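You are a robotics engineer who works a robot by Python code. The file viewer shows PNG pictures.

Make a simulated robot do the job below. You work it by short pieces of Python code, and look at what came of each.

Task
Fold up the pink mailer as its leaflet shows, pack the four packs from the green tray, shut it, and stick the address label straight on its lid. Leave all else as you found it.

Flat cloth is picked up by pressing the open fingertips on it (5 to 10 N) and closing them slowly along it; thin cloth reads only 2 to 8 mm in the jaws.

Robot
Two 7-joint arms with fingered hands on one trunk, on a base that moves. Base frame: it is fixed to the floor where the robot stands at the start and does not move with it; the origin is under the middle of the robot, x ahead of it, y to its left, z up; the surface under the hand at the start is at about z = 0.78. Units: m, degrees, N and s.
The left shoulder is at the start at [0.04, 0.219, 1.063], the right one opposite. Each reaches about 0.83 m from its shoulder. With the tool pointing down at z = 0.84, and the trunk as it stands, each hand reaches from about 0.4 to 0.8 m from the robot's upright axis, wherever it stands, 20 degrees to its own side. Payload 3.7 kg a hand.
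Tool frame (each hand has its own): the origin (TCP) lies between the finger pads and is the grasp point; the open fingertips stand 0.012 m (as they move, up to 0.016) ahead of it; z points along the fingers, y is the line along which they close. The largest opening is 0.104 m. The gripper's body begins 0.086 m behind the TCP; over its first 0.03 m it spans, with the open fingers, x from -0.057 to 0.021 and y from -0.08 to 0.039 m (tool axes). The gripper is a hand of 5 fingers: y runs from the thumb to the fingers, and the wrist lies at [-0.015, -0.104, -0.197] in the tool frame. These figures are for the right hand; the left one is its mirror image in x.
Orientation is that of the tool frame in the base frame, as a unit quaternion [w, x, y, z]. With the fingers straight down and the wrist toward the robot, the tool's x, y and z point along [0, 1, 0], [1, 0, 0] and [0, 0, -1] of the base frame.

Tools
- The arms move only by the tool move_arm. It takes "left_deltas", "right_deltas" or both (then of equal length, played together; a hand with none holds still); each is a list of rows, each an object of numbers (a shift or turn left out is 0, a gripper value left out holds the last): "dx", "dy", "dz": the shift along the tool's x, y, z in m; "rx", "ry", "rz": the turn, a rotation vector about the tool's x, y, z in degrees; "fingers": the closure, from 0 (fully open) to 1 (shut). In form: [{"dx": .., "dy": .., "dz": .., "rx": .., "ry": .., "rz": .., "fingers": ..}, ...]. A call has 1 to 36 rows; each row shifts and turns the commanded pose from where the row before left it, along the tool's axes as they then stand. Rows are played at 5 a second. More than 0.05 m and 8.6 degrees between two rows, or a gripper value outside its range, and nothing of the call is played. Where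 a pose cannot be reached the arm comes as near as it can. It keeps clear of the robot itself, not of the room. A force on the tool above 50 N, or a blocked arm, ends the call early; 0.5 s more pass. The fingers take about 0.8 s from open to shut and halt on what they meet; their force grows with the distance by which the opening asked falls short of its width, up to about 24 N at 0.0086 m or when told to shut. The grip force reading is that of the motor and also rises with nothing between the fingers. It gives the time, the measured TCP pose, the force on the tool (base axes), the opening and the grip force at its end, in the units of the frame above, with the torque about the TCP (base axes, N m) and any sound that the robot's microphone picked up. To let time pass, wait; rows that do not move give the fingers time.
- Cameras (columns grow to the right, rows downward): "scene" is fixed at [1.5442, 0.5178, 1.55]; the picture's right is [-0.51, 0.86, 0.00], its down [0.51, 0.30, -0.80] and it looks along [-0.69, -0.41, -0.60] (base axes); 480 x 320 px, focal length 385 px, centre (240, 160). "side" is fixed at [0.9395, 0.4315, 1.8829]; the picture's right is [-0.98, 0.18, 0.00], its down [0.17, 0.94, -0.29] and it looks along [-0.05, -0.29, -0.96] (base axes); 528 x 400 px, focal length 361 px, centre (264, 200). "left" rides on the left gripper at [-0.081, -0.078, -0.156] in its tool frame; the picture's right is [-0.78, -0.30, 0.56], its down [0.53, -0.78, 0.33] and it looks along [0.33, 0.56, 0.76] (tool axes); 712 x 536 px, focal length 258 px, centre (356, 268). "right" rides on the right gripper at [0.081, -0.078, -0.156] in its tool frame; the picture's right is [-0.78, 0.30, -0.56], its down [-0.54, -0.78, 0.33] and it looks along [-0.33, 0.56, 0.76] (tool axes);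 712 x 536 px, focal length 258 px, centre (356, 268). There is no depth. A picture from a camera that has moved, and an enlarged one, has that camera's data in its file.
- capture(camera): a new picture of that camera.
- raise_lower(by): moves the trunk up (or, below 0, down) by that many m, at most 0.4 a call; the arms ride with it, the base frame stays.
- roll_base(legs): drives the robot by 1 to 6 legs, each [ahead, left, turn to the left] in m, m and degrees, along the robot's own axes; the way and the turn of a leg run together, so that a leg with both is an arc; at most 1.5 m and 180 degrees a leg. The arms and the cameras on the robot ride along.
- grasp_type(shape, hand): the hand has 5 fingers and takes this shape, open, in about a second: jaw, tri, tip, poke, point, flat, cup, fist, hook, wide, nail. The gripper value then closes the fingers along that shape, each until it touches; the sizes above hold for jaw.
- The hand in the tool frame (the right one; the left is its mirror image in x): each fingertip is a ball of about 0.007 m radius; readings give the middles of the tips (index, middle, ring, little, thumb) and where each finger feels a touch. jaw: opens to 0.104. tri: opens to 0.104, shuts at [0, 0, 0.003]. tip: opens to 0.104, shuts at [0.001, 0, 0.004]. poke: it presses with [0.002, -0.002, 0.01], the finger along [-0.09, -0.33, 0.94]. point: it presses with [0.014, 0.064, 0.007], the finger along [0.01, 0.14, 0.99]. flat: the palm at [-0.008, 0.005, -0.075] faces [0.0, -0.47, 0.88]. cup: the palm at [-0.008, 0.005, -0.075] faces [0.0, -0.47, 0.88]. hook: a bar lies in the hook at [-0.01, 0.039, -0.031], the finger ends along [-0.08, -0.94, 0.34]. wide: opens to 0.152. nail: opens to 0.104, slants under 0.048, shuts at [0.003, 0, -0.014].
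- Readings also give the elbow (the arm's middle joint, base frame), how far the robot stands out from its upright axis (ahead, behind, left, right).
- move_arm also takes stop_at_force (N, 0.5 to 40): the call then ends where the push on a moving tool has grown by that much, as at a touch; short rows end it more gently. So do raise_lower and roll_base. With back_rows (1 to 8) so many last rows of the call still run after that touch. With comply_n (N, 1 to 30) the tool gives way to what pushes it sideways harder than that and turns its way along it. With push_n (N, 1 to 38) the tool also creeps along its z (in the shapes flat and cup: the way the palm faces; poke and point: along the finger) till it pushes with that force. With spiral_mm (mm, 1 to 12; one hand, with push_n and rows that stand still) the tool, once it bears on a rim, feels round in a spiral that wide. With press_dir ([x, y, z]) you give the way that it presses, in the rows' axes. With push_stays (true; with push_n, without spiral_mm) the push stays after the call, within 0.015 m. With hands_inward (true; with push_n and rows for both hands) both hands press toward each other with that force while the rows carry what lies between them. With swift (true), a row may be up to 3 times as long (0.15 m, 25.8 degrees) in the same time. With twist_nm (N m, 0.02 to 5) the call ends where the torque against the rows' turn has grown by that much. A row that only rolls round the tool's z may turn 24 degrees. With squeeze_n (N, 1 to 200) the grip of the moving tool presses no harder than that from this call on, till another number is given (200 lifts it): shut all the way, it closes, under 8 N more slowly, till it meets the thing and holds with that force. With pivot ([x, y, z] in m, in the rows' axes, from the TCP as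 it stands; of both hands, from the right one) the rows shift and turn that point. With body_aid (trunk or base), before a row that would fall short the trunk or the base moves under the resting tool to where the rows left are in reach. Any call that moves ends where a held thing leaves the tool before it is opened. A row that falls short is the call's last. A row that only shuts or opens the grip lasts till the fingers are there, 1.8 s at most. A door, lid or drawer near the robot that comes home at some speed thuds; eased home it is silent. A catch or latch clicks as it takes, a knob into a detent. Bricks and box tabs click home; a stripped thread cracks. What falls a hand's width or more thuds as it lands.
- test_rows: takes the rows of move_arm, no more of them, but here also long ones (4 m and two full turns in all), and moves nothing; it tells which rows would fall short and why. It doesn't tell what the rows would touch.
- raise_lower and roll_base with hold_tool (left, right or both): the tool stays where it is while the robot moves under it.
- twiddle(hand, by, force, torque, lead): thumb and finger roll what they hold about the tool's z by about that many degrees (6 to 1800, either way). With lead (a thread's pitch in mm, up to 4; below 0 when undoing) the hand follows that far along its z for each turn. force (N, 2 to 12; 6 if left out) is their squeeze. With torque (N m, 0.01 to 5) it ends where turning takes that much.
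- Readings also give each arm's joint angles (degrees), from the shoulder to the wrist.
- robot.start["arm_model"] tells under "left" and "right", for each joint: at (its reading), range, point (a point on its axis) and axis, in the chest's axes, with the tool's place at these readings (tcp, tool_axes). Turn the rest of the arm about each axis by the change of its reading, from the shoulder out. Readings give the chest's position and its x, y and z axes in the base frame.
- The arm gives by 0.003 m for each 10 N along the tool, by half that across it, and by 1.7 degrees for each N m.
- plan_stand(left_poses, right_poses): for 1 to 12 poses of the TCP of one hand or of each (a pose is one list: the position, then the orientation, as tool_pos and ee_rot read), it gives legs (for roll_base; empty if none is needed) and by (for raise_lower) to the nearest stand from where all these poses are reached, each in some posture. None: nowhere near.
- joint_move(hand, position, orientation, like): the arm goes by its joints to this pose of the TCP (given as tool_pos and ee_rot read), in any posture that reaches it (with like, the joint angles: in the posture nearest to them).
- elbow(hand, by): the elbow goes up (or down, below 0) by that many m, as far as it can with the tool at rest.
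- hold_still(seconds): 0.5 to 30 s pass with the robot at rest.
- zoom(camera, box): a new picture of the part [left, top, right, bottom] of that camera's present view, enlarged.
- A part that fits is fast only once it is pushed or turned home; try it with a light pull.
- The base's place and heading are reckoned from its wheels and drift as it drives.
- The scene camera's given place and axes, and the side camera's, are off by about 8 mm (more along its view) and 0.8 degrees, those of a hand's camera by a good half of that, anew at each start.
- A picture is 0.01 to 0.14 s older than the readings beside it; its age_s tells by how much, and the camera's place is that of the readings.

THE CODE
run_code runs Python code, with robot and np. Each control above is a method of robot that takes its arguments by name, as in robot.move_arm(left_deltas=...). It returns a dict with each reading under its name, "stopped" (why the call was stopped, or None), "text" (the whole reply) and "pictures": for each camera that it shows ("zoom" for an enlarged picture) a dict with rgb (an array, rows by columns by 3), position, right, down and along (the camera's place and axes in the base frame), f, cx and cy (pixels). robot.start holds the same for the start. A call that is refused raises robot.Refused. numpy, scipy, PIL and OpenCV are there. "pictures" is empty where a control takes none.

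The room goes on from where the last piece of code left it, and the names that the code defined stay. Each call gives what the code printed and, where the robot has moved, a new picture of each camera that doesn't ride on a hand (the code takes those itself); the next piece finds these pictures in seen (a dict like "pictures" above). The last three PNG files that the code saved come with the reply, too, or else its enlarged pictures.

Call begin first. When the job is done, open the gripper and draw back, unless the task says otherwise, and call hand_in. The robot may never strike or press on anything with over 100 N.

Request:
begin()

```text
The code runs in /workdir/runs/start0.
t: 0.0
left_tool_pos: [0.4489, 0.2345, 1.0106]
left_ee_rot: [0.0, 0.707, 0.707, 0.0]
left_ft_force: [-0.5, -0.9, 0.6]
left_wrist_torque: [-0.05, 0.03, -0.02]
left_finger_gap: 0.1038
left_grip_force: 0.1
left_shape: jaw
left_fingertips: [[-0.0067, 0.0582, 0.0029], [0.012, 0.0588, 0.0037], [0.0283, 0.0601, 0.0002], [0.0436, 0.0565, -0.0189], [0.0, -0.0589, 0.0021]]
left_joint angles: [70.9, 46.5, -32.7, 120.6, 62.6, -114.5, 49.3]
left_elbow: [0.2604, 0.4439, 1.0035]
right_tool_pos: [0.4699, -0.1676, 1.0694]
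right_ee_rot: [0.0, 0.707, 0.707, 0.0]
right_ft_force: [-0.2, 0.0, 0.5]
right_wrist_torque: [0.02, -0.04, 0.01]
right_finger_gap: 0.1036
right_grip_force: 0.1
right_shape: jaw
right_fingertips: [[0.0067, 0.0583, 0.0022], [-0.0114, 0.0587, 0.004], [-0.0281, 0.0586, -0.0007], [-0.0431, 0.057, -0.0194], [0.0, -0.0588, 0.0023]]
right_joint angles: [93.1, 38.7, -51.8, 109.6, -110.8, 111.8, -122.0]
right_elbow: [0.2965, -0.405, 1.0903]
trunk travel left (down, up): [-0.3, 0.171]
robot x, y, heading: [0.0022, -0.002, 0.2]
stands out: [0.546, 0.398, 0.521, 0.481]
chest position: [0.0029, 0.0002, 1.063]
chest axes: [[1.0, 0.0, -0.0017], [0.0, 1.0, -0.0003], [0.0017, 0.0003, 1.0]]
at 0 s; pictures: scene, side
```

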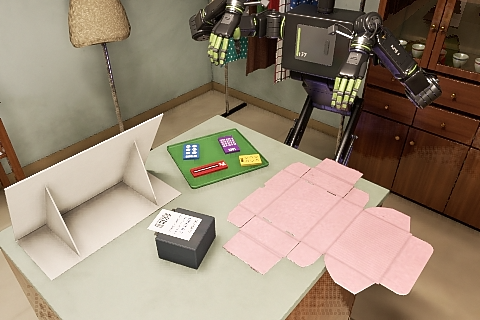

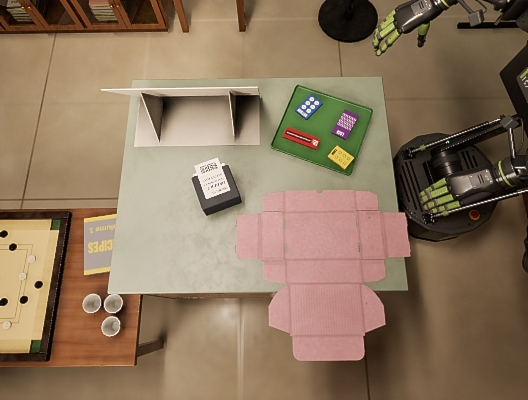

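```python
from PIL import Image
import json
def save(p,name,scale=1):
    im=Image.fromarray(np.asarray(p['rgb']).astype(np.uint8))
    if scale!=1: im=im.resize((int(im.width*scale),int(im.height*scale)),Image.LANCZOS)
    im.save(name)
print(robot.start.keys())
print(robot.start['arm_model'])
r=robot.capture(camera='left'); save(r['pictures']['left'],'l.png'); print(r['text'])
r=robot.capture(camera='right'); save(r['pictures']['right'],'r.png')
r=robot.zoom(camera='side',box=[220,170,430,380]); save(r['pictures']['zoom'],'z.png'); print({k:v for k,v in r['pictures']['zoom'].items() if k!='rgb'}, r['pictures']['zoom']['rgb'].shape)
```

```text
dict_keys(['stopped', 'text', 't', 'left_tool_pos', 'left_ee_rot', 'left_ft_force', 'left_wrist_torque', 'left_finger_gap', 'left_grip_force', 'left_shape', 'left_fingertips', 'left_joint angles', 'left_elbow', 'right_tool_pos', 'right_ee_rot', 'right_ft_force', 'right_wrist_torque', 'right_finger_gap', 'right_grip_force', 'right_shape', 'right_fingertips', 'right_joint angles', 'right_elbow', 'trunk travel left (down, up)', 'robot x, y, heading', 'stands out', 'chest position', 'chest axes', 'pictures', 'arm_model'])
{'left': {'at': [70.89, 46.52, -32.72, 120.63, 62.61, -114.47, 49.29], 'range': [[-66.0, 170.0], [-23.0, 147.0], [-147.0, 147.0], [2.0, 144.0], [-164.0, 164.0], [-115.0, 115.0], [-172.0, 172.0]], 'point': [[0.0382, 0.1503, 0.0007], [0.0382, 0.2188, 0.0007], [0.1001, 0.2879, -0.0206], [0.2574, 0.4415, -0.0569], [0.2961, 0.3856, 0.0105], [0.3406, 0.2482, 0.1476], [0.3738, 0.2482, 0.1038]], 'axis': [[0.0, -1.0, -0.0003], [0.3257, -0.0003, 0.9455], [-0.6506, -0.7256, 0.2239], [0.4012, -0.5788, -0.71], [-0.2233, 0.6899, -0.6886], [-0.6042, -0.6523, -0.4576], [-0.6037, -0.0001, 0.7972]], 'slides': [False, False, False, False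, False, False, False], 'tcp': [0.4455, 0.2333, -0.0494], 'tool_axes': [[-0.0001, 1.0, 0.0001], [1.0, 0.0001, 0.0024], [0.0024, 0.0001, -1.0]]}, 'right': {'at': [93.1, 38.73, -51.81, 109.64, -110.8, 111.77, -121.98], 'range': [[-66.0, 170.0], [-23.0, 147.0], [-147.0, 147.0], [2.0, 144.0], [-164.0, 164.0], [-115.0, 115.0], [-172.0, 172.0]], 'point': [[0.0382, -0.151, 0.0006], [0.0382, -0.2195, 0.0006], [0.1123, -0.279, 0.0047], [0.2944, -0.4057, 0.0272], [0.3279, -0.3395, 0.0879], [0.3613, -0.1827, 0.206], [0.3945, -0.1827, 0.1621]], 'axis': [[0.0, -1.0, -0.0003], [0.0558, 0.0003, -0.9984], [0.7789, -0.6256, 0.0434], [-0.4301, -0.4826, 0.763], [0.168, 0.7876, 0.5928], [-0.6765, 0.5296, -0.5118], [0.6036, 0.0004, -0.7973]], 'slides': [False, False, False, False, False, False, False], 'tcp': [0.4662, -0.1676, 0.009], 'tool_axes': [[-0.0002, 1.0, 0.0004], [1.0, 0.0002, 0.0022], [0.0022, 0.0004, -1.0]]}}
taken
{'position': array([0.9395, 0.4315, 1.8829]), 'right': array([-0.9835,  0.1809,  0.    ]), 'down': array([ 0.173 ,  0.9402, -0.2935]), 'along': array([-0.0531, -0.2886, -0.956 ]), 'f': 687.3, 'cx': 147.8, 'cy': 57.1, 'age_s': 0.1} (400, 528, 3)
at 0 s; pictures: l.png, r.png, z.png
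```

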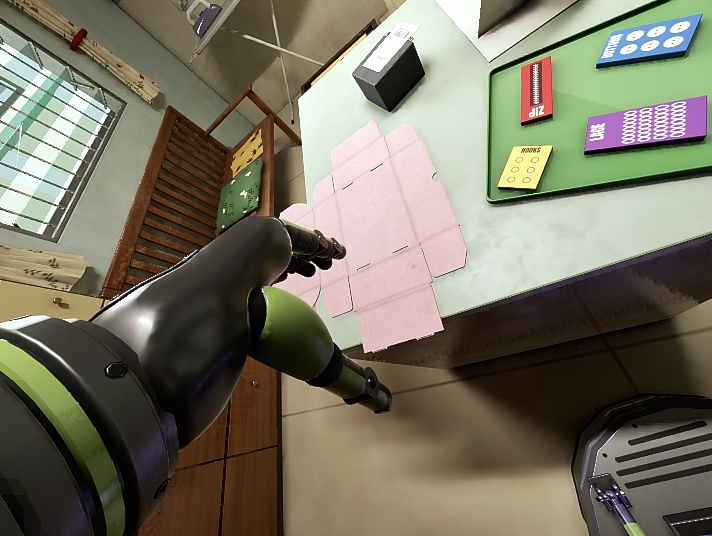

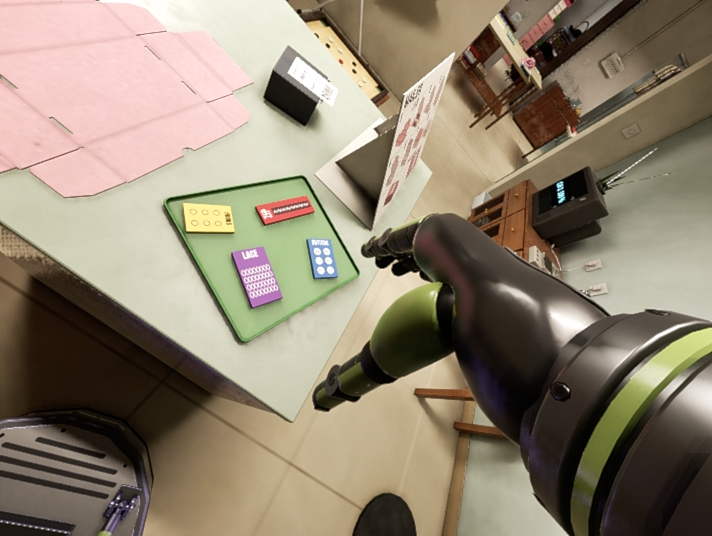

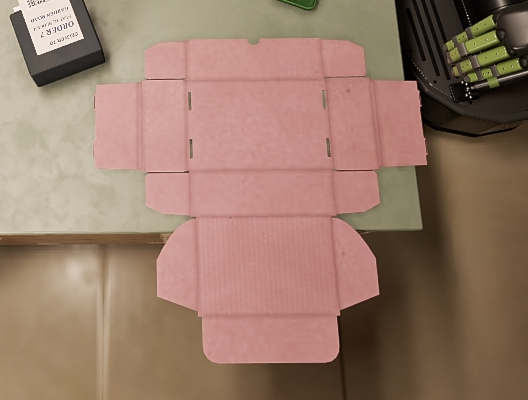

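```python
r=robot.zoom(camera='right',box=[340,40,500,240]); save(r['pictures']['zoom'],'z.png')
from scipy.spatial.transform import Rotation as Rot
def ray(p,u,v):
    d=np.array(p['along'])+np.array(p['right'])*(u-p['cx'])/p['f']+np.array(p['down'])*(v-p['cy'])/p['f']
    return np.array(p['position']),d/np.linalg.norm(d)
def onz(p,u,v,z=0.78):
    o,d=ray(p,u,v); return o+d*(z-o[2])/d[2]
def proj(p,X):
    X=np.array(X,float)-np.array(p['position']); z=X@np.array(p['along'])
    return np.array([p['cx']+p['f']*(X@np.array(p['right']))/z,p['cy']+p['f']*(X@np.array(p['down']))/z])
def tri(obs):
    A=np.zeros((3,3));b=np.zeros(3)
    for p,u,v in obs:
        o,d=ray(p,u,v);M=np.eye(3)-np.outer(d,d);A+=M;b+=M@o
    return np.linalg.solve(A,b)
np.set_printoptions(precision=4,suppress=True,linewidth=150)
S0=robot.start['pictures']['side'];C0=robot.start['pictures']['scene']
for n,uv in dict(tblNR=(382,77),tblFR=(133,80),tblNL=(408,291),tblFL=(109,293),leafbase1=(259,87),leafbase2=(259,144),leafbase3=(135,146),tray1=(298,84),tray2=(373,109),tray3=(351,176),tray4=(270,150)).items(): print(n,onz(S0,*uv))
print(tri([(S0,101,89),(C0,4,187)]),tri([(S0,256,90),(C0,163,113)]))
```

```text
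tblNR [ 0.3806 -0.2771  0.78  ]
tblFR [ 1.2562 -0.4255  0.78  ]
tblNL [0.5091 0.4537 0.78  ]
tblFL [1.3821 0.299  0.78  ]
leafbase1 [ 0.82   -0.3159  0.78  ]
leafbase2 [ 0.8592 -0.0979  0.78  ]
leafbase3 [ 1.2692 -0.1659  0.78  ]
tray1 [ 0.6817 -0.303   0.78  ]
tray2 [ 0.447  -0.1576  0.78  ]
tray3 [0.5841 0.0693 0.78  ]
tray4 [ 0.8269 -0.0696  0.78  ]
[ 1.2698 -0.2137  1.0315] [ 0.8551 -0.1369  1.0258]
at 0 s; pictures: z.png
```

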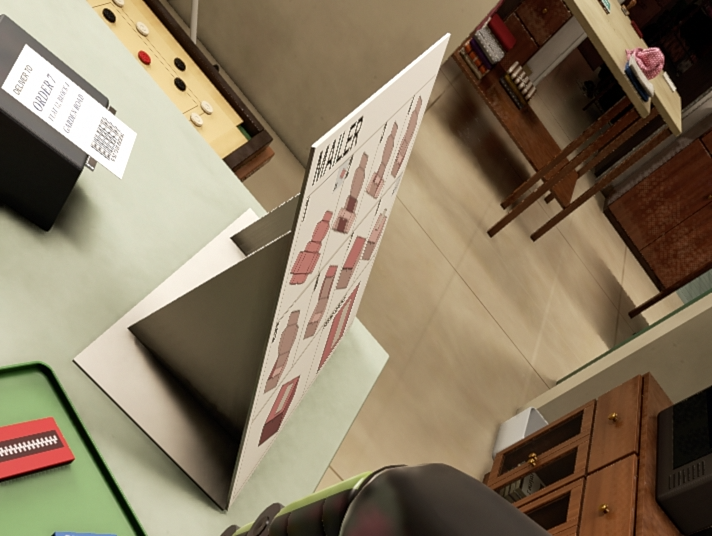

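```python
ST={'r':robot.start}
def q2R(q): return Rot.from_quat([q[1],q[2],q[3],q[0]]).as_matrix()
def R2q(R):
    q=Rot.from_matrix(R).as_quat(); return [float(q[3]),float(q[0]),float(q[1]),float(q[2])]
def pose(h): r=ST['r']; return np.array(r[h+'_tool_pos']),q2R(r[h+'_ee_rot'])
def upd(r):
    if 'left_tool_pos' in r: ST['r']=r
    return r
def brief(r=None,hs=('left','right')):
    r=r or ST['r']
    print('t',r['t'],'stopped:',r['stopped'])
    for h in hs:
        R=q2R(r[h+'_ee_rot'])
        print(' ',h,np.array(r[h+'_tool_pos']),'y',R[:,1].round(2),'z',R[:,2].round(2),'F',r[h+'_ft_force'],'gap',r[h+'_finger_gap'],'grip',r[h+'_grip_force'],'J',np.round(r[h+'_joint angles']).astype(int).tolist())
    for l in r['text'].split('\n'):
        if ':' not in l or any(k in l for k in('sound','touch','short','click','heard')): print('  >>',l[:400])
def rows_between(p0,R0,p1,R1,step=0.03,ang=7.0,n=None):
    rv=Rot.from_matrix(R0.T@R1).as_rotvec()
    if n is None: n=max(1,int(np.ceil(np.linalg.norm(p1-p0)/step-1e-9)),int(np.ceil(np.degrees(np.linalg.norm(rv))/ang-1e-9)))
    rows=[];R=R0.copy();dR=Rot.from_rotvec(rv/n).as_matrix()
    for i in range(n):
        d=R.T@((p1-p0)/n);a=np.degrees(rv/n)
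        rows.append(dict(dx=float(d[0]),dy=float(d[1]),dz=float(d[2]),rx=float(a[0]),ry=float(a[1]),rz=float(a[2])))
        R=R@dR
    return rows
RD=np.array([[0,1,0],[1,0,0],[0,0,-1.]])
def Rz(a): return Rot.from_euler('z',a,degrees=True).as_matrix()
def Ry(a): return Rot.from_euler('y',a,degrees=True).as_matrix()
def Rx(a): return Rot.from_euler('x',a,degrees=True).as_matrix()
def Ra(ax,a): ax=np.array(ax,float); return Rot.from_rotvec(ax/np.linalg.norm(ax)*np.radians(a)).as_matrix()
CAMP={'left':np.array([-0.081,-0.078,-0.156]),'right':np.array([0.081,-0.078,-0.156])}
CAMR={'left':np.array([[-0.78,-0.30,0.56],[0.53,-0.78,0.33],[0.33,0.56,0.76]]).T,'right':np.array([[-0.78,0.30,-0.56],[-0.54,-0.78,0.33],[-0.33,0.56,0.76]]).T}
def test(h,p,R):
    p0,R0=pose(h); r=robot.test_rows(**{h+'_deltas':rows_between(p0,R0,np.array(p,float),R,n=8)}); return r['text']
for p,R in [([0.72,-0.55,1.12],Rz(10)@Ry(-30)@RD),([0.78,-0.56,1.10],Rz(0)@Ry(-20)@RD),([0.75,-0.56,1.10],Rz(20)@Ry(-10)@RD)]:
    cp=np.array(p)+R@CAMP['right'];CR=R@CAMR['right']
    cam=dict(position=cp,right=CR[:,0],down=CR[:,1],along=CR[:,2],f=258,cx=356,cy=268)
    print(cp,[proj(cam,X).round() for X in [(0.82,-0.316,0.78),(1.23,-0.39,0.78),(1.27,-0.21,1.03),(0.855,-0.137,1.026)]])
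    print(test('right',p,R))
```

```text
[ 0.5626 -0.4955  1.2161] [array([ 85., 323.]), array([260., 253.]), array([256., 136.]), array([15., 68.])]
right hand would fall short: row 6, 7, 8 (row 6: joint 7 at its end (1 is at the shoulder); short by 0.049 m and 4.0 degrees; no clear posture reaches the last pose from here; it does with the base 0.071 m ahead and -0.071 to the left; it does with the tool turned by [-14.0, -24.0, -11.0] degrees about the base axes; with body_aid the robot looks for a place from which the rows are in reach)
right fingertips at the last pose, as now bent (base frame): [[0.769, -0.535, 1.147], [0.773, -0.551, 1.147], [0.774, -0.569, 1.15], [0.766, -0.585, 1.166], [0.67, -0.558, 1.089]]
[ 0.6533 -0.479   1.2199] [array([ 29., 320.]), array([240., 208.]), array([214.,  50.]), array([-294.,  -79.])]
right hand would fall short: row 6, 7, 8 (row 6: joint 7 at its end (1 is at the shoulder); short by 0.053 m and 2.0 degrees; no clear posture reaches the last pose from here; it does with the base 0.2 m ahead and 0.0 to the left; with body_aid the robot looks for a place from which the rows are in reach)
right fingertips at the last pose, as now bent (base frame): [[0.834, -0.554, 1.117], [0.836, -0.571, 1.117], [0.834, -0.588, 1.121], [0.826, -0.603, 1.138], [0.724, -0.56, 1.078]]
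[ 0.6247 -0.5194  1.2401] [array([162., 247.]), array([325., 207.]), array([339.,  76.]), array([102.,  -4.])]
right hand would fall short: row 4, 5, 6, 7, 8 (row 4: joint 7 at its end (1 is at the shoulder); short by 0.005 m and 0.0 degrees; no clear posture reaches the last pose from here; it does with the base 0.141 m ahead and -0.141 to the left; with body_aid the robot looks for a place from which the rows are in reach)
right fingertips at the last pose, as now bent (base frame): [[0.801, -0.534, 1.108], [0.808, -0.55, 1.107], [0.813, -0.566, 1.111], [0.813, -0.582, 1.129], [0.695, -0.579, 1.088]]
at 0 s; pictures: scene, side
```

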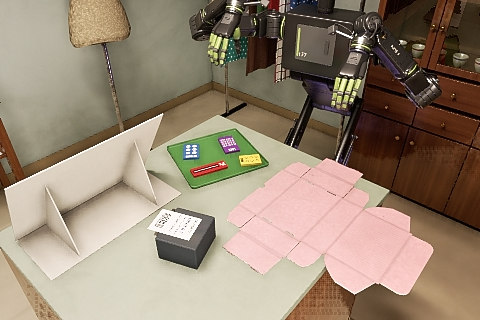

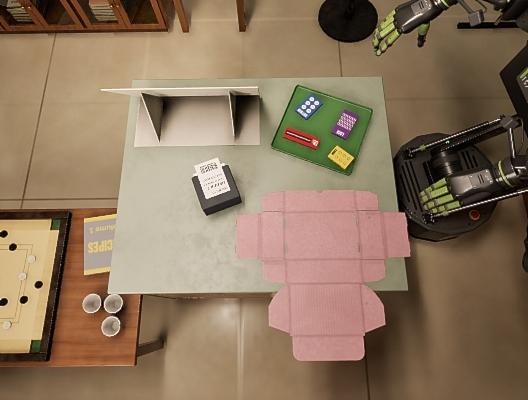

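```python
print(onz(S0,348,18,0),onz(S0,181,30,0),onz(S0,241,30,0))
AM=robot.start['arm_model']
def fk(h,q,full=False):
    m=AM[h];R=np.eye(3);t=np.zeros(3);pts=[];axs=[]
    for i in range(7):
        a=np.array(m['axis'][i]);a=a/np.linalg.norm(a);p=np.array(m['point'][i])
        pts.append(R@p+t);axs.append(R@a)
        th=np.radians(q[i]-m['at'][i]);K=np.array([[0,-a[2],a[1]],[a[2],0,-a[0]],[-a[1],a[0],0]])
        Ri=np.eye(3)+np.sin(th)*K+(1-np.cos(th))*K@K
        t=R@(p-Ri@p)+t;R=R@Ri
    P=R@np.array(m['tcp'])+t;RR=R@np.array(m['tool_axes']).T
    return (P,RR,np.array(pts),np.array(axs)) if full else (P,RR)
def chest():
    r=ST['r'];return np.array(r['chest position']),np.array(r['chest axes']).T
def ik(h,p,R,q0=None,ch=None,iters=80):
    cp,cR=ch or chest();p=cR.T@(np.array(p)-cp);R=cR.T@R
    q=np.array(q0 if q0 is not None else ST['r'][h+'_joint angles'],float);lim=np.array(AM[h]['range'])
    lo=lim[:,0]+1;hi=lim[:,1]-1;mid=lim.mean(1);half=(lim[:,1]-lim[:,0])/2
    for it in range(iters):
        P,RR,pts,axs=fk(h,q,True)
        e=np.r_[p-P,0.3*Rot.from_matrix(R@RR.T).as_rotvec()]
        J=np.vstack([np.cross(axs,P-pts).T,0.3*axs.T])
        act=np.ones(7,bool)
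        for k in range(3):
            Jm=J*act;Jp=Jm.T@np.linalg.inv(Jm@Jm.T+1e-4*np.eye(6))
            g=-((q-mid)/half)**5*(0.15 if it<iters-12 else 0)
            dq=np.degrees(Jp@e+(np.diag(act*1.)-Jp@Jm)@g)
            bad=((q>=hi)&(dq>0))|((q<=lo)&(dq<0))
            if not bad.any():break
            act&=~bad
        dq*=min(1,15/max(1e-9,abs(dq).max()));q=np.clip(q+dq,lo,hi)
    P,RR,pts,axs=fk(h,q,True)
    return q,np.linalg.norm(P-p),np.degrees(np.linalg.norm(Rot.from_matrix(R@RR.T).as_rotvec())),cR@pts[3]+cp
def mv(**k): return upd(robot.move_arm(**k))
def goto(h,p,R=None,step=0.04,ang=8,fingers=None,**k):
    p0,R0=pose(h);R=R0 if R is None else R
    rows=rows_between(p0,R0,np.array(p,float),R,step,ang)
    if fingers is not None: rows[0]['fingers']=fingers
    for i in range(0,len(rows),36):
        r=mv(**{h+'_deltas':rows[i:i+36]},**k)
        if r['stopped']: break
    return r
print(ik('right',[0.55,-0.48,1.12],RD))
print(test('right',[0.55,-0.48,1.12],RD))
```

```text
[ 0.0788 -1.2482 -0.    ] [ 1.1505 -1.3489  0.    ] [ 0.7739 -1.2797  0.    ]
(array([ 119.7984,   61.7391,  -86.1389,   67.4737,  -94.5927,   85.3375, -171.    ]), np.float64(0.013150623095785857), np.float64(4.09048110091978), array([ 0.186 , -0.4892,  1.1481]))
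right hand would fall short: row 8 (row 8: joint 7 at its end (1 is at the shoulder); short by 0.031 m and 0.0 degrees; another posture of the arm reaches the last pose; with body_aid the robot looks for a place from which the rows are in reach)
right fingertips at the last pose, as now bent (base frame): [[0.607, -0.474, 1.117], [0.608, -0.491, 1.116], [0.608, -0.508, 1.12], [0.606, -0.523, 1.139], [0.49, -0.48, 1.118]]
at 0 s; pictures: scene, side
```

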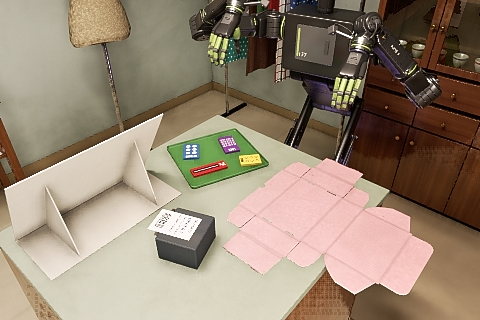

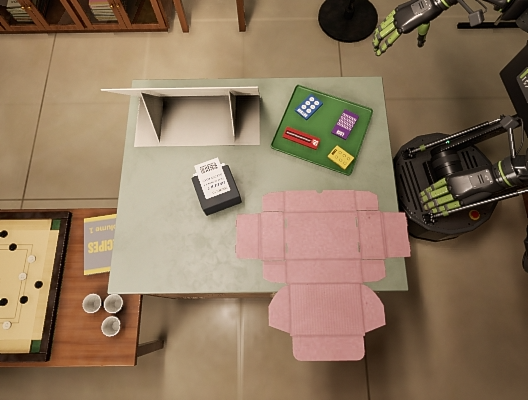

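```python
R=Rz(-12)@Ry(-35)@RD
p=[0.66,-0.55,1.12]
print(ik('right',p,R)); t=test('right',p,R); print(t)
if 'fall short' not in t:
    r=goto('right',p,R);brief(r)
    r=robot.capture(camera='right'); save(r['pictures']['right'],'r.png')
```

```text
(array([ 111.3762,   63.8143,  -91.3728,   62.1937, -105.4605,   39.4601, -164.7418]), np.float64(3.2487068343022356e-16), np.float64(2.6771201729356475e-14), array([ 0.1883, -0.4951,  1.1207]))
every row is in reach
right fingertips at the last pose, as now bent (base frame): [[0.709, -0.554, 1.151], [0.706, -0.571, 1.151], [0.701, -0.587, 1.154], [0.685, -0.599, 1.169], [0.613, -0.54, 1.085]]
t 3.4 stopped: None
  left [0.4495 0.2326 1.0114] y [1. 0. 0.] z [ 0.  0. -1.] F [-0.7, -0.3, -1.0] gap 0.1038 grip 0.0 J [70, 47, -33, 121, 62, -114, 49]
  right [ 0.6609 -0.5502  1.1187] y [ 0.8  -0.17  0.57] z [ 0.56 -0.12 -0.82] F [0.4, 0.6, -0.1] gap 0.1038 grip 0.1 J [88, 61, -52, 63, -120, 50, -171]
at 3 s; pictures: scene, side, r.png
```

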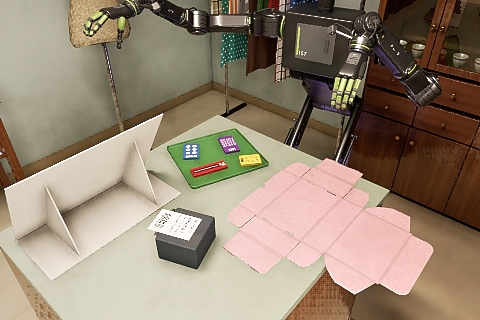

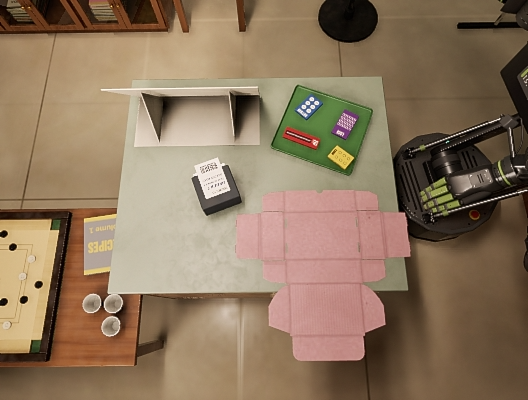

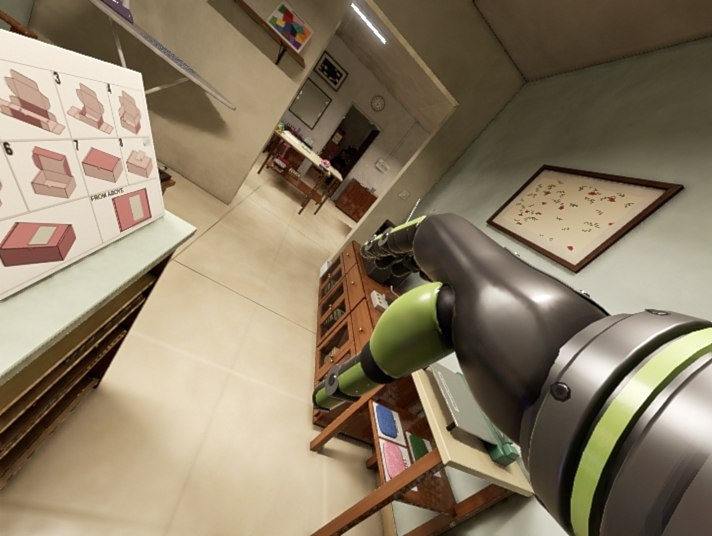

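```python
R=Rz(25)@Ry(-25)@RD
p=[0.68,-0.50,1.12]
print(ik('right',p,R)); t=test('right',p,R); print(t)
if 'fall short' not in t:
    r=goto('right',p,R);brief(r)
    r=robot.capture(camera='right'); save(r['pictures']['right'],'r.png')
```

```text
(array([ 117.5602,   66.3557, -100.4337,   74.7219,  -94.4003,   39.5566, -171.    ]), np.float64(0.05398433612354638), np.float64(24.139079723520023), array([ 0.1709, -0.5028,  1.1304]))
right hand would fall short: row 2, 3, 4, 5, 6, 7, 8 (row 2: joint 7 at its end (1 is at the shoulder); short by 0.006 m and 4.0 degrees; the last pose is in reach with the trunk moved by 0.1 m; with body_aid the robot looks for a place from which the rows are in reach)
right fingertips at the last pose, as now bent (base frame): [[0.724, -0.471, 1.144], [0.732, -0.486, 1.144], [0.738, -0.502, 1.147], [0.735, -0.52, 1.164], [0.63, -0.522, 1.095]]
at 3 s; pictures: scene, side
```

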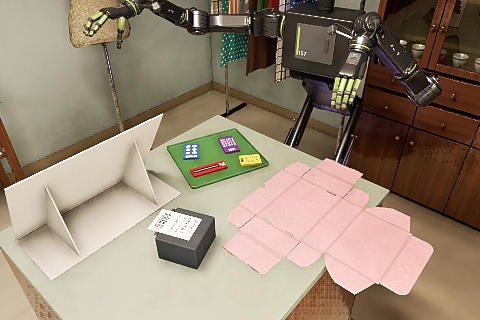

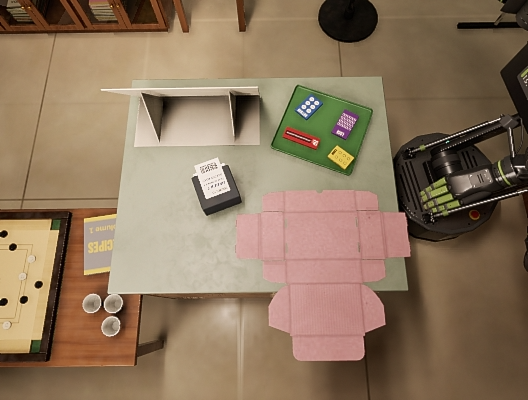

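```python
q,e,ea,el=ik('right',p,R,q0=[90,55,-50,70,60,-60,30]);print(q,e,ea,el)
try:
    r=upd(robot.joint_move(hand='right',position=p,orientation=R2q(R),like=q.tolist()));brief(r)
    r=robot.capture(camera='right'); save(r['pictures']['right'],'r.png')
except robot.Refused as ex: print(ex)
```

```text
[110.0865  35.8754 -38.761    3.      79.3906 -75.4637 -59.6326] 0.026121208404661866 1.0760607241717732 [ 0.2834 -0.3958  1.172 ]
it found no way there; nothing moved
at 3 s; pictures: scene, side
```

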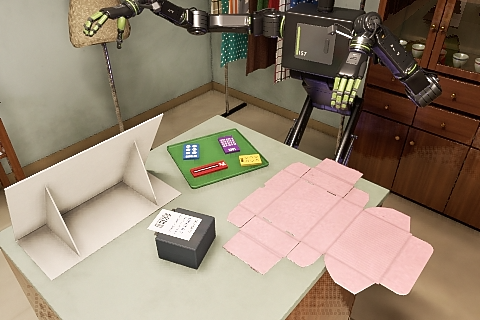

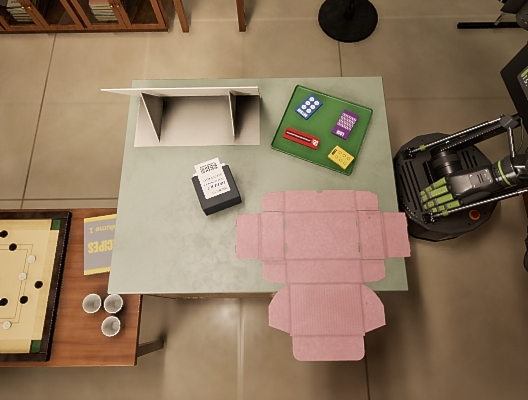

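```python
R=Rz(15)@Ry(-30)@RD
p=[0.60,-0.52,1.08]
q,e,ea,el=ik('right',p,R,q0=[90,55,-50,70,60,-60,30]);print(q,e,ea,el)
try:
    r=upd(robot.joint_move(hand='right',position=p,orientation=R2q(R),like=q.tolist()));brief(r)
    r=robot.capture(camera='right'); save(r['pictures']['right'],'r.png')
except robot.Refused as ex: print(ex)
```

```text
[ 76.2651  65.6878 -35.9489  62.4347  92.7837 -62.2575 -27.7496] 2.779024842816778e-16 3.9391889925442046e-14 [ 0.1816 -0.5042  1.0486]
t 8.5 stopped: None
  left [0.4494 0.2323 1.0115] y [1. 0. 0.] z [ 0.  0. -1.] F [0.4, 0.6, 0.0] gap 0.1038 grip 0.0 J [70, 46, -32, 121, 62, -114, 49]
  right [ 0.5997 -0.5205  1.0803] y [0.84 0.22 0.5 ] z [ 0.48  0.13 -0.87] F [0.9, 0.4, 0.4] gap 0.1038 grip 0.0 J [75, 64, -32, 62, 90, -64, -28]
at 9 s; pictures: scene, side, r.png
```

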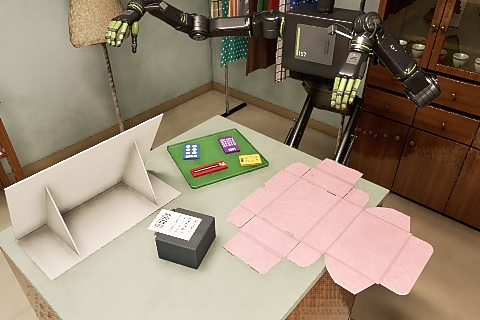

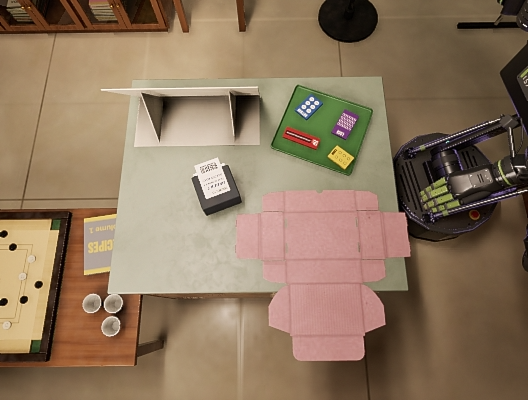

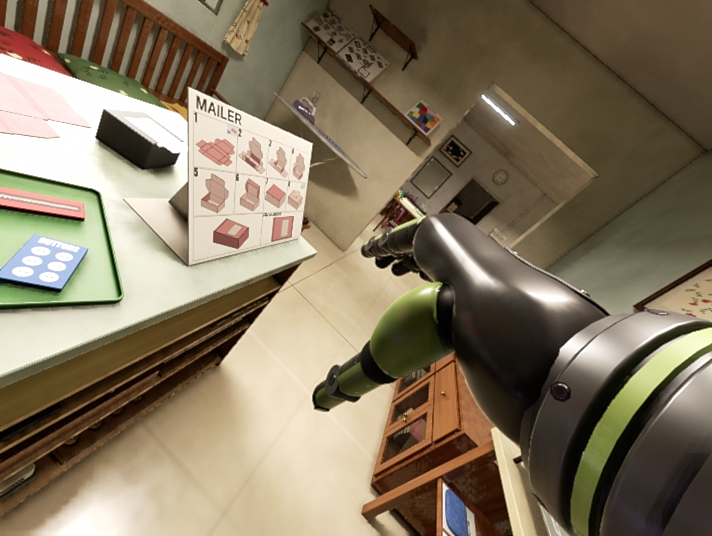

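```python
import cv2
P0=r['pictures']['right']
def zoomfit(cam,box):
    r=robot.zoom(camera=cam,box=box);return r['pictures']['zoom']
def warp_from(pz,pfull,src,W,H):
    # src corners in full picture coordinates
    s=[]
    for u,v in src:
        s.append([(u-pfull['cx'])*pz['f']/pfull['f']+pz['cx'],(v-pfull['cy'])*pz['f']/pfull['f']+pz['cy']])
    M=cv2.getPerspectiveTransform(np.float32(s),np.float32([[0,0],[W,0],[W,H],[0,H]]))
    im=np.asarray(pz['rgb']).astype(np.uint8)
    return cv2.warpPerspective(im,M,(W,H),flags=cv2.INTER_CUBIC),cv2.warpPerspective(np.ones(im.shape[:2],np.uint8),M,(W,H))
src=[(189,88),(312,143),(300,237),(190,265)]
out=np.zeros((1100,1500,3),np.uint8)
for b in [[185,80,315,178],[185,172,315,270],[188,130,308,220]]:
    z=zoomfit('right',b);w,m=warp_from(z,P0,src,1500,1100);m=cv2.erode(m,np.ones((9,9),np.uint8));out[m>0]=w[m>0]
Image.fromarray(out).save('leaf.png')
```

```text
at 9 s; pictures: leaf.png
```

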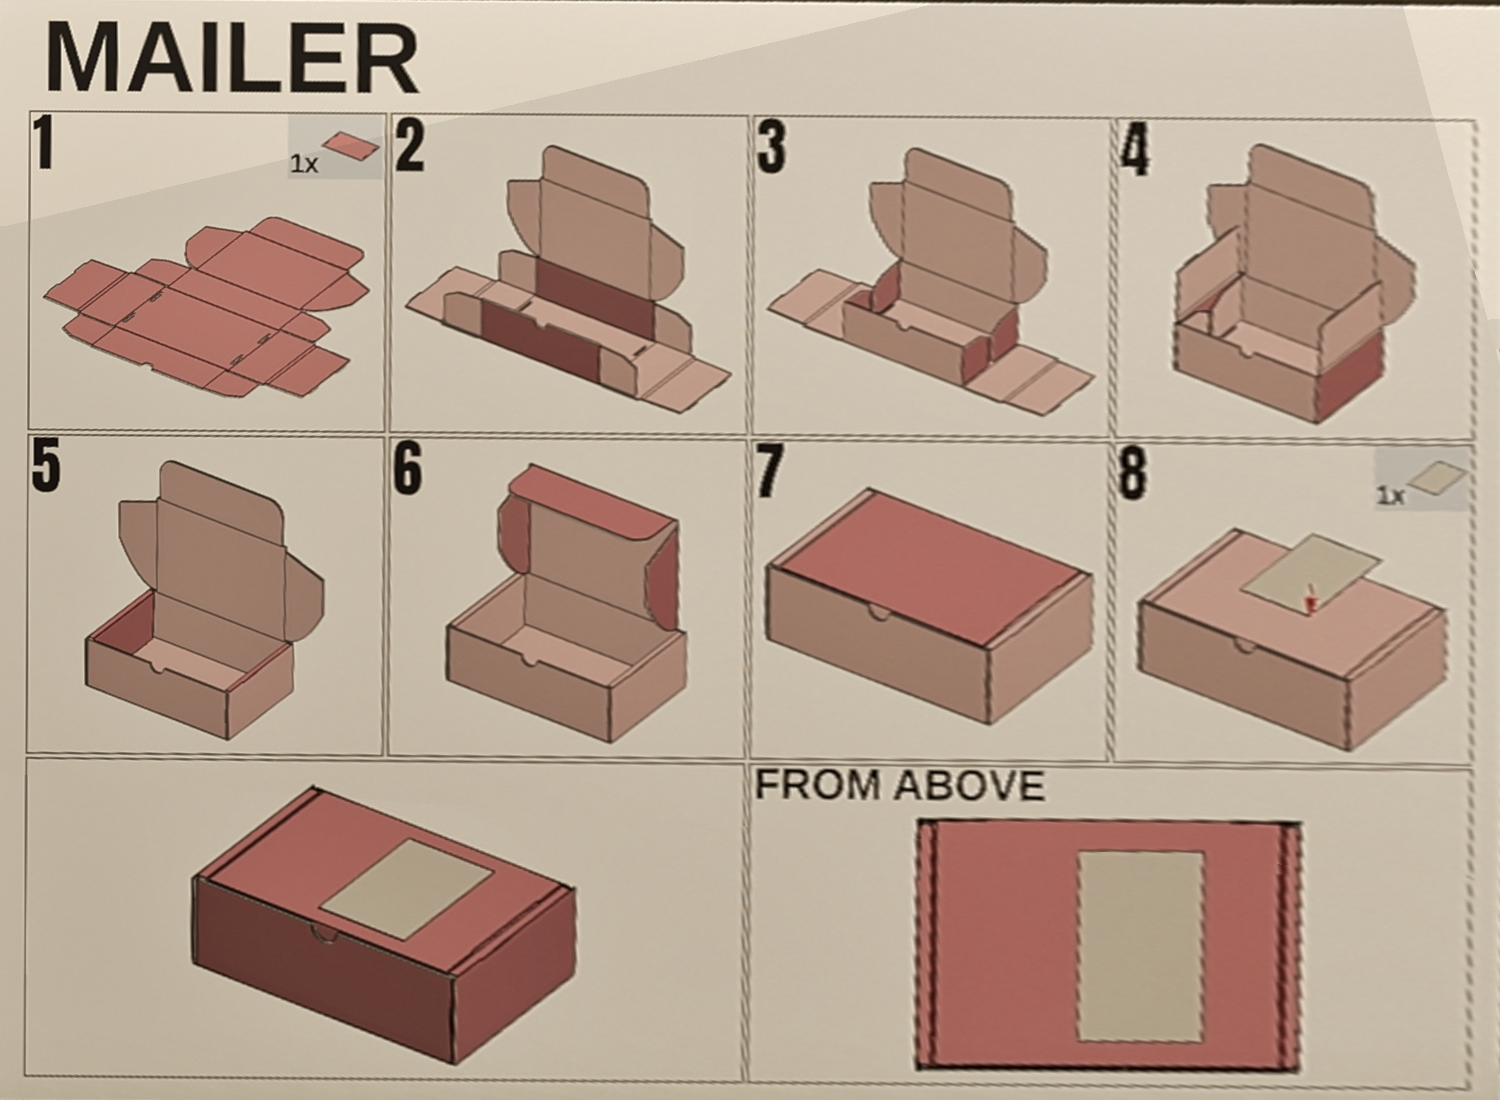

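```python
from PIL import ImageDraw
def ortho(pics,c,ex,size,res=0.0005,z=0.78,grid=0.02,name='o.png',lab=True):
    # picture right = ex, up = ey (ex turned left by 90); c = centre xy ; size (w,h) m
    ex=np.array([ex[0],ex[1],0.]);ex/=np.linalg.norm(ex);ey=np.array([-ex[1],ex[0],0])
    W,H=int(size[0]/res),int(size[1]/res)
    uu,vv=np.meshgrid((np.arange(W)-W/2)*res,(H/2-np.arange(H))*res)
    X=np.array([c[0],c[1],z])+uu[...,None]*ex+vv[...,None]*ey
    out=np.zeros((H,W,3),np.uint8)
    for p in pics:
        D=X-np.array(p['position']);zz=D@np.array(p['along'])
        mu=p['cx']+p['f']*(D@np.array(p['right']))/zz-0.5;mv_=p['cy']+p['f']*(D@np.array(p['down']))/zz-0.5
        im=np.asarray(p['rgb']).astype(np.uint8)
        w=cv2.remap(im,mu.astype(np.float32),mv_.astype(np.float32),cv2.INTER_CUBIC)
        m=(zz>0)&(mu>1)&(mu<im.shape[1]-2)&(mv_>1)&(mv_<im.shape[0]-2);out[m]=w[m]
    I=Image.fromarray(out);d=ImageDraw.Draw(I,'RGBA')
    if grid:
        for k in range(-int(size[0]/2/grid),int(size[0]/2/grid)+1):
            x=W/2+k*grid/res;d.line([x,0,x,H],fill=(0,0,255,110 if k==0 else 40));d.text((x+1,1),str(int(round(k*grid*1000))),fill=(255,255,0,255))
        for k in range(-int(size[1]/2/grid),int(size[1]/2/grid)+1):
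            y=H/2-k*grid/res;d.line([0,y,W,y],fill=(0,0,255,110 if k==0 else 40));d.text((1,y+1),str(int(round(k*grid*1000))),fill=(255,255,0,255))
    I.save(name);return out
zs=[zoomfit('side',b) for b in ([225,180,335,265],[315,180,425,265],[225,245,335,330],[315,245,425,330],[260,290,400,380])]
A=onz(zs[0],0,0);print(onz(S0,321,235))
a=onz(S0,284,213);b=onz(S0,357,212);print(a,b,np.degrees(np.arctan2(*(a-b)[1::-1])))
o=ortho(zs[::-1],(0.72,0.30),(np.cos(np.radians(-10)),np.sin(np.radians(-10))),(0.62,0.56),z=0.782)
z=zoomfit('side',[180,145,260,225]);save(z,'z.png',1.5)
z=zoomfit('scene',[140,195,230,275]);save(z,'z2.png',1.5)
```

```text
[0.7247 0.2424 0.78  ]
[0.8238 0.1523 0.78  ] [0.5959 0.1909 0.78  ] -9.610390305343444
at 9 s; pictures: o.png, z.png, z2.png
```

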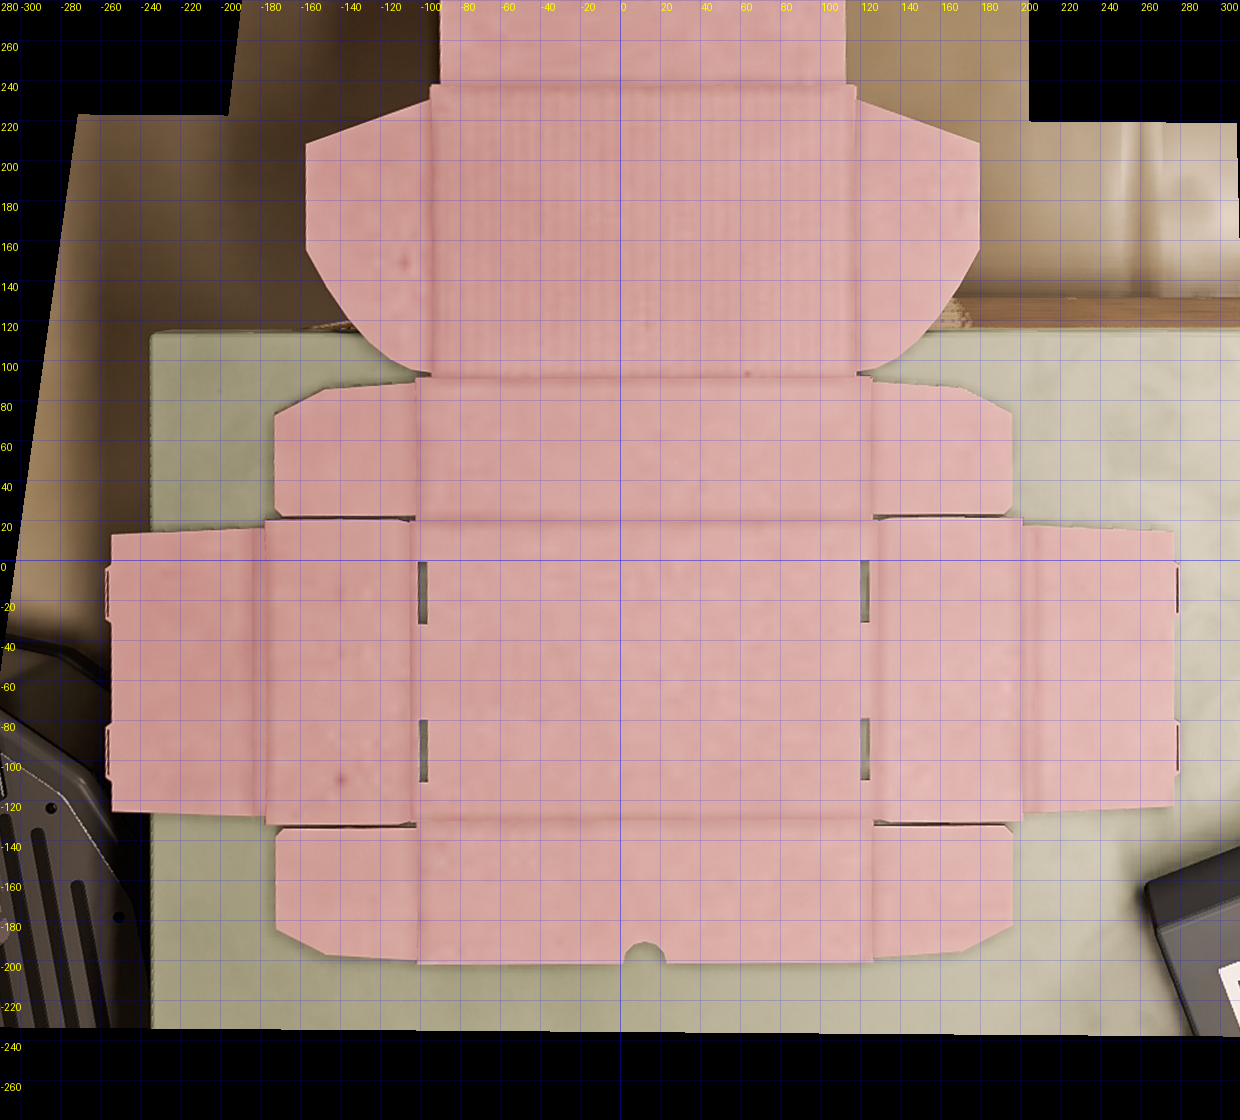

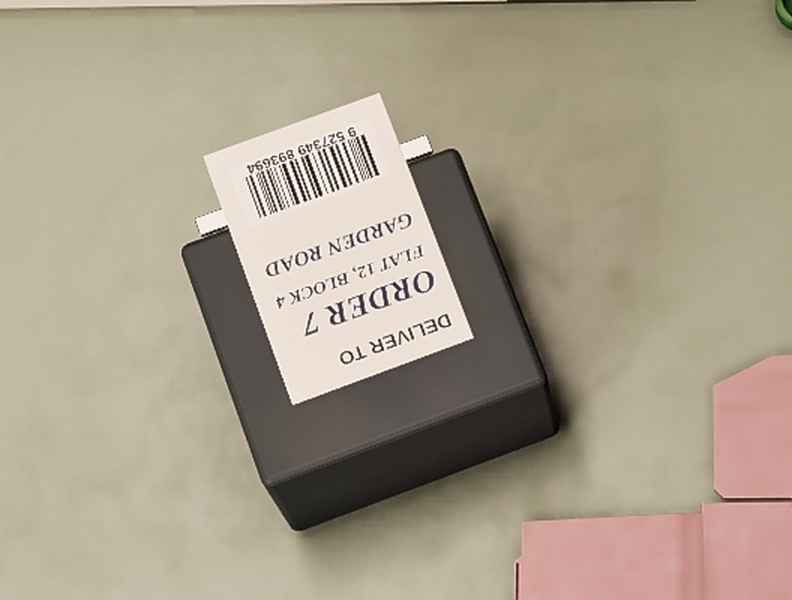

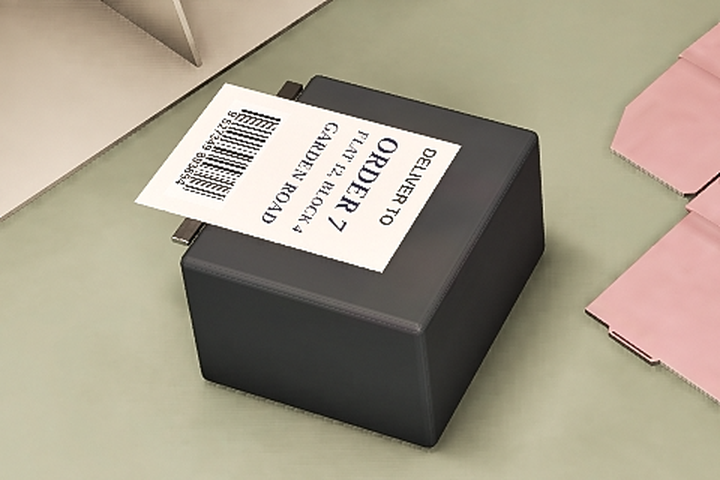

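```python
print('cabinet',onz(C0,400,193,0),onz(C0,470,225,0),onz(C0,330,160,0))
R=RD.copy();p=[0.50,-0.05,0.98]
t=test('right',p,R);print(t)
if 'fall short' not in t:
    r=goto('right',p,R);brief(r)
    r=robot.capture(camera='left'); save(r['pictures']['left'],'l.png'); PL=r['pictures']['left']
    print(proj(PL,p))
```

```text
cabinet [-0.4585  0.4635  0.    ] [-0.3807  0.8535  0.    ] [-0.5645 -0.0176  0.    ]
every row is in reach
right fingertips at the last pose, as now bent (base frame): [[0.559, -0.044, 0.976], [0.56, -0.061, 0.975], [0.56, -0.078, 0.979], [0.558, -0.093, 0.998], [0.442, -0.049, 0.977]]
t 11.6 stopped: None
  left [0.4482 0.2334 1.0097] y [ 1. -0. -0.] z [-0. -0. -1.] F [-0.1, -0.5, 0.4] gap 0.1038 grip 0.0 J [70, 47, -33, 121, 62, -114, 49]
  right [ 0.502  -0.0462  0.9787] y [ 1.   -0.01  0.  ] z [ 0. -0. -1.] F [0.3, 0.3, 1.0] gap 0.1038 grip 0.0 J [89, 24, -68, 105, 57, -103, 71]
[756.3473   6.0173]
at 12 s; pictures: scene, side, l.png
```

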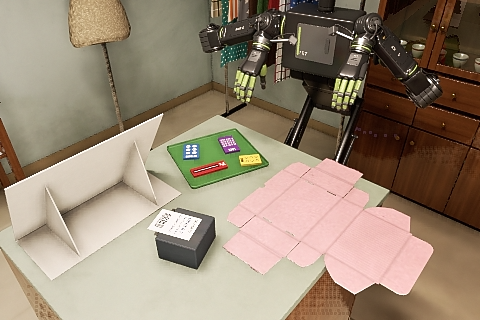

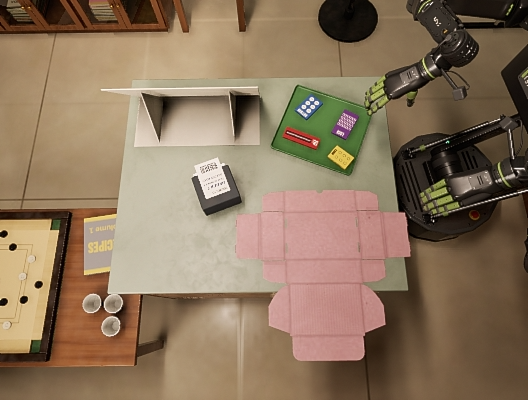

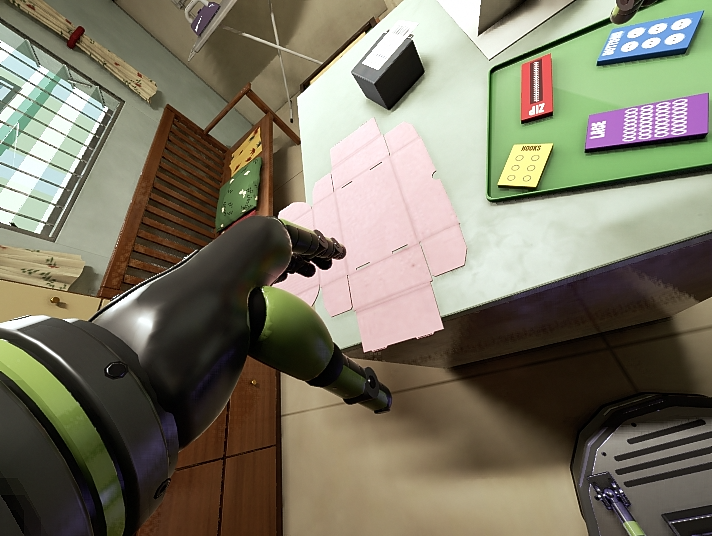

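```python
p=np.array([0.56,-0.12,0.98]);d=np.array(C0['position'])-p;d/=np.linalg.norm(d)
y=np.cross([0,0,-1],d);y/=np.linalg.norm(y);R=np.c_[d,y,np.cross(d,y)]
print(R);t=test('right',p,R);print(t)
def hand_pic(h,cam='scene'):
    P,R=pose(h);c=P+R@np.array([0,-0.01,-0.08]);base=C0 if cam=='scene' else S0
    u,v=proj(base,c);z=zoomfit(cam,[u-54,v-40,u+54,v+40])
    W=520;res=0.0005
    yy,zz=np.meshgrid((np.arange(W)-W/2)*res,(np.arange(460)*res-0.2))
    X=P+yy[...,None]*R[:,1]+zz[...,None]*R[:,2];D=X-np.array(z['position']);k=D@np.array(z['along'])
    mu=z['cx']+z['f']*(D@np.array(z['right']))/k;mv_=z['cy']+z['f']*(D@np.array(z['down']))/k
    w=cv2.remap(np.asarray(z['rgb']).astype(np.uint8),mu.astype(np.float32),mv_.astype(np.float32),cv2.INTER_CUBIC)
    w=(255*(w/255.)**0.7).astype(np.uint8)
    I=Image.fromarray(w);dd=ImageDraw.Draw(I,'RGBA')
    for k in range(-6,7): dd.line([W/2+k*40,0,W/2+k*40,460],fill=(0,0,255,120 if k==0 else 40))
    for k in range(0,12): dd.line([0,k*40,W,k*40],fill=(0,0,255,120 if k==10 else 40))
    for t in ST['r'][h+'_fingertips']:
        x,y=W/2+t[1]/res,(t[2]+0.2)/res;dd.ellipse([x-14,y-14,x+14,y+14],outline=(255,0,0,255))
    return I
if 'fall short' not in t:
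    r=goto('right',p,R);brief(r)
    M=Image.new('RGB',(520*3,460*3));i=0
    for sh,f in [('jaw',0),('jaw',1),('nail',0.6),('nail',1),('point',0),('poke',0),('flat',0),('hook',0),('wide',0)]:
        if f==0 or ST['r']['right_shape']!=sh: r=upd(robot.grasp_type(shape=sh,hand='right'))
        if f: r=mv(right_deltas=[{'fingers':f},{},{}])
        print(sh,f,r['right_fingertips'],r['right_finger_gap'])
        I=hand_pic('right');ImageDraw.Draw(I).text((5,5),f'{sh} {f}',fill=(255,255,0));M.paste(I,((i%3)*520,(i//3)*460));i+=1
    M.save('shapes.png')
```

```text
[[ 0.7548  0.5438  0.3668]
 [ 0.4891 -0.8392  0.2377]
 [ 0.4371  0.     -0.8994]]
every row is in reach
right fingertips at the last pose, as now bent (base frame): [[0.597, -0.168, 0.98], [0.585, -0.177, 0.972], [0.571, -0.186, 0.968], [0.552, -0.196, 0.978], [0.528, -0.073, 0.978]]
t 13.6 stopped: None
  left [0.4499 0.2328 1.0111] y [1. 0. 0.] z [ 0. -0. -1.] F [0.2, -0.2, 0.6] gap 0.1038 grip 0.0 J [71, 46, -33, 120, 63, -114, 49]
  right [ 0.56   -0.1208  0.9801] y [ 0.55 -0.83  0.  ] z [ 0.37  0.24 -0.9 ] F [0.2, -0.7, 1.2] gap 0.1038 grip 0.0 J [96, 30, -80, 104, 53, -105, 129]
jaw 0 [[0.0067, 0.0583, 0.0022], [-0.0114, 0.0587, 0.004], [-0.0281, 0.0586, -0.0007], [-0.0431, 0.057, -0.0194], [0.0, -0.0588, 0.0023]] 0.1038
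jaw 1 [[0.007, 0.0036, 0.0041], [-0.0104, 0.0017, 0.0031], [-0.0272, 0.0048, -0.0009], [-0.0427, 0.0063, -0.0119], [-0.0003, 0.0002, 0.0015]] 0.0003
nail 0.6 [[0.0016, 0.0282, -0.0133], [-0.0079, -0.0037, -0.0467], [-0.0248, -0.0071, -0.0552], [-0.037, -0.0076, -0.062], [0.0013, -0.0293, -0.0152]] 0.041
nail 1 [[0.0039, 0.0029, -0.0142], [-0.0091, -0.0038, -0.0503], [-0.0253, -0.007, -0.0586], [-0.0362, -0.0078, -0.0649], [0.0023, -0.0066, -0.0155]] 0.0
point 0 [[0.0142, 0.0653, -0.0011], [-0.0099, -0.0086, -0.053], [-0.0253, -0.0108, -0.0576], [-0.038, -0.0106, -0.0617], [0.0183, 0.0322, -0.0264]] 0.0
poke 0 [[0.0023, 0.0042, 0.0036], [-0.009, -0.0026, -0.0415], [-0.0255, -0.0065, -0.0493], [-0.0382, -0.009, -0.0553], [0.0111, 0.0, -0.0372]] 0.0
flat 0 [[0.0111, 0.0931, -0.0209], [-0.0114, 0.1036, -0.0177], [-0.0343, 0.0922, -0.0187], [-0.0548, 0.0657, -0.0271], [0.0439, 0.0546, -0.0455]] 0.0
hook 0 [[0.008, 0.0351, -0.0143], [-0.0102, 0.0391, -0.0102], [-0.0294, 0.0361, -0.0131], [-0.047, 0.0242, -0.0282], [0.0491, 0.0494, -0.0416]] 0.0401
wide 0 [[0.006, 0.0813, -0.0142], [-0.0116, 0.079, -0.0124], [-0.0274, 0.0802, -0.0145], [-0.0461, 0.0722, -0.0331], [0.0063, -0.0771, -0.0095]] 0.1275
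at 30 s; pictures: scene, side, shapes.png
```

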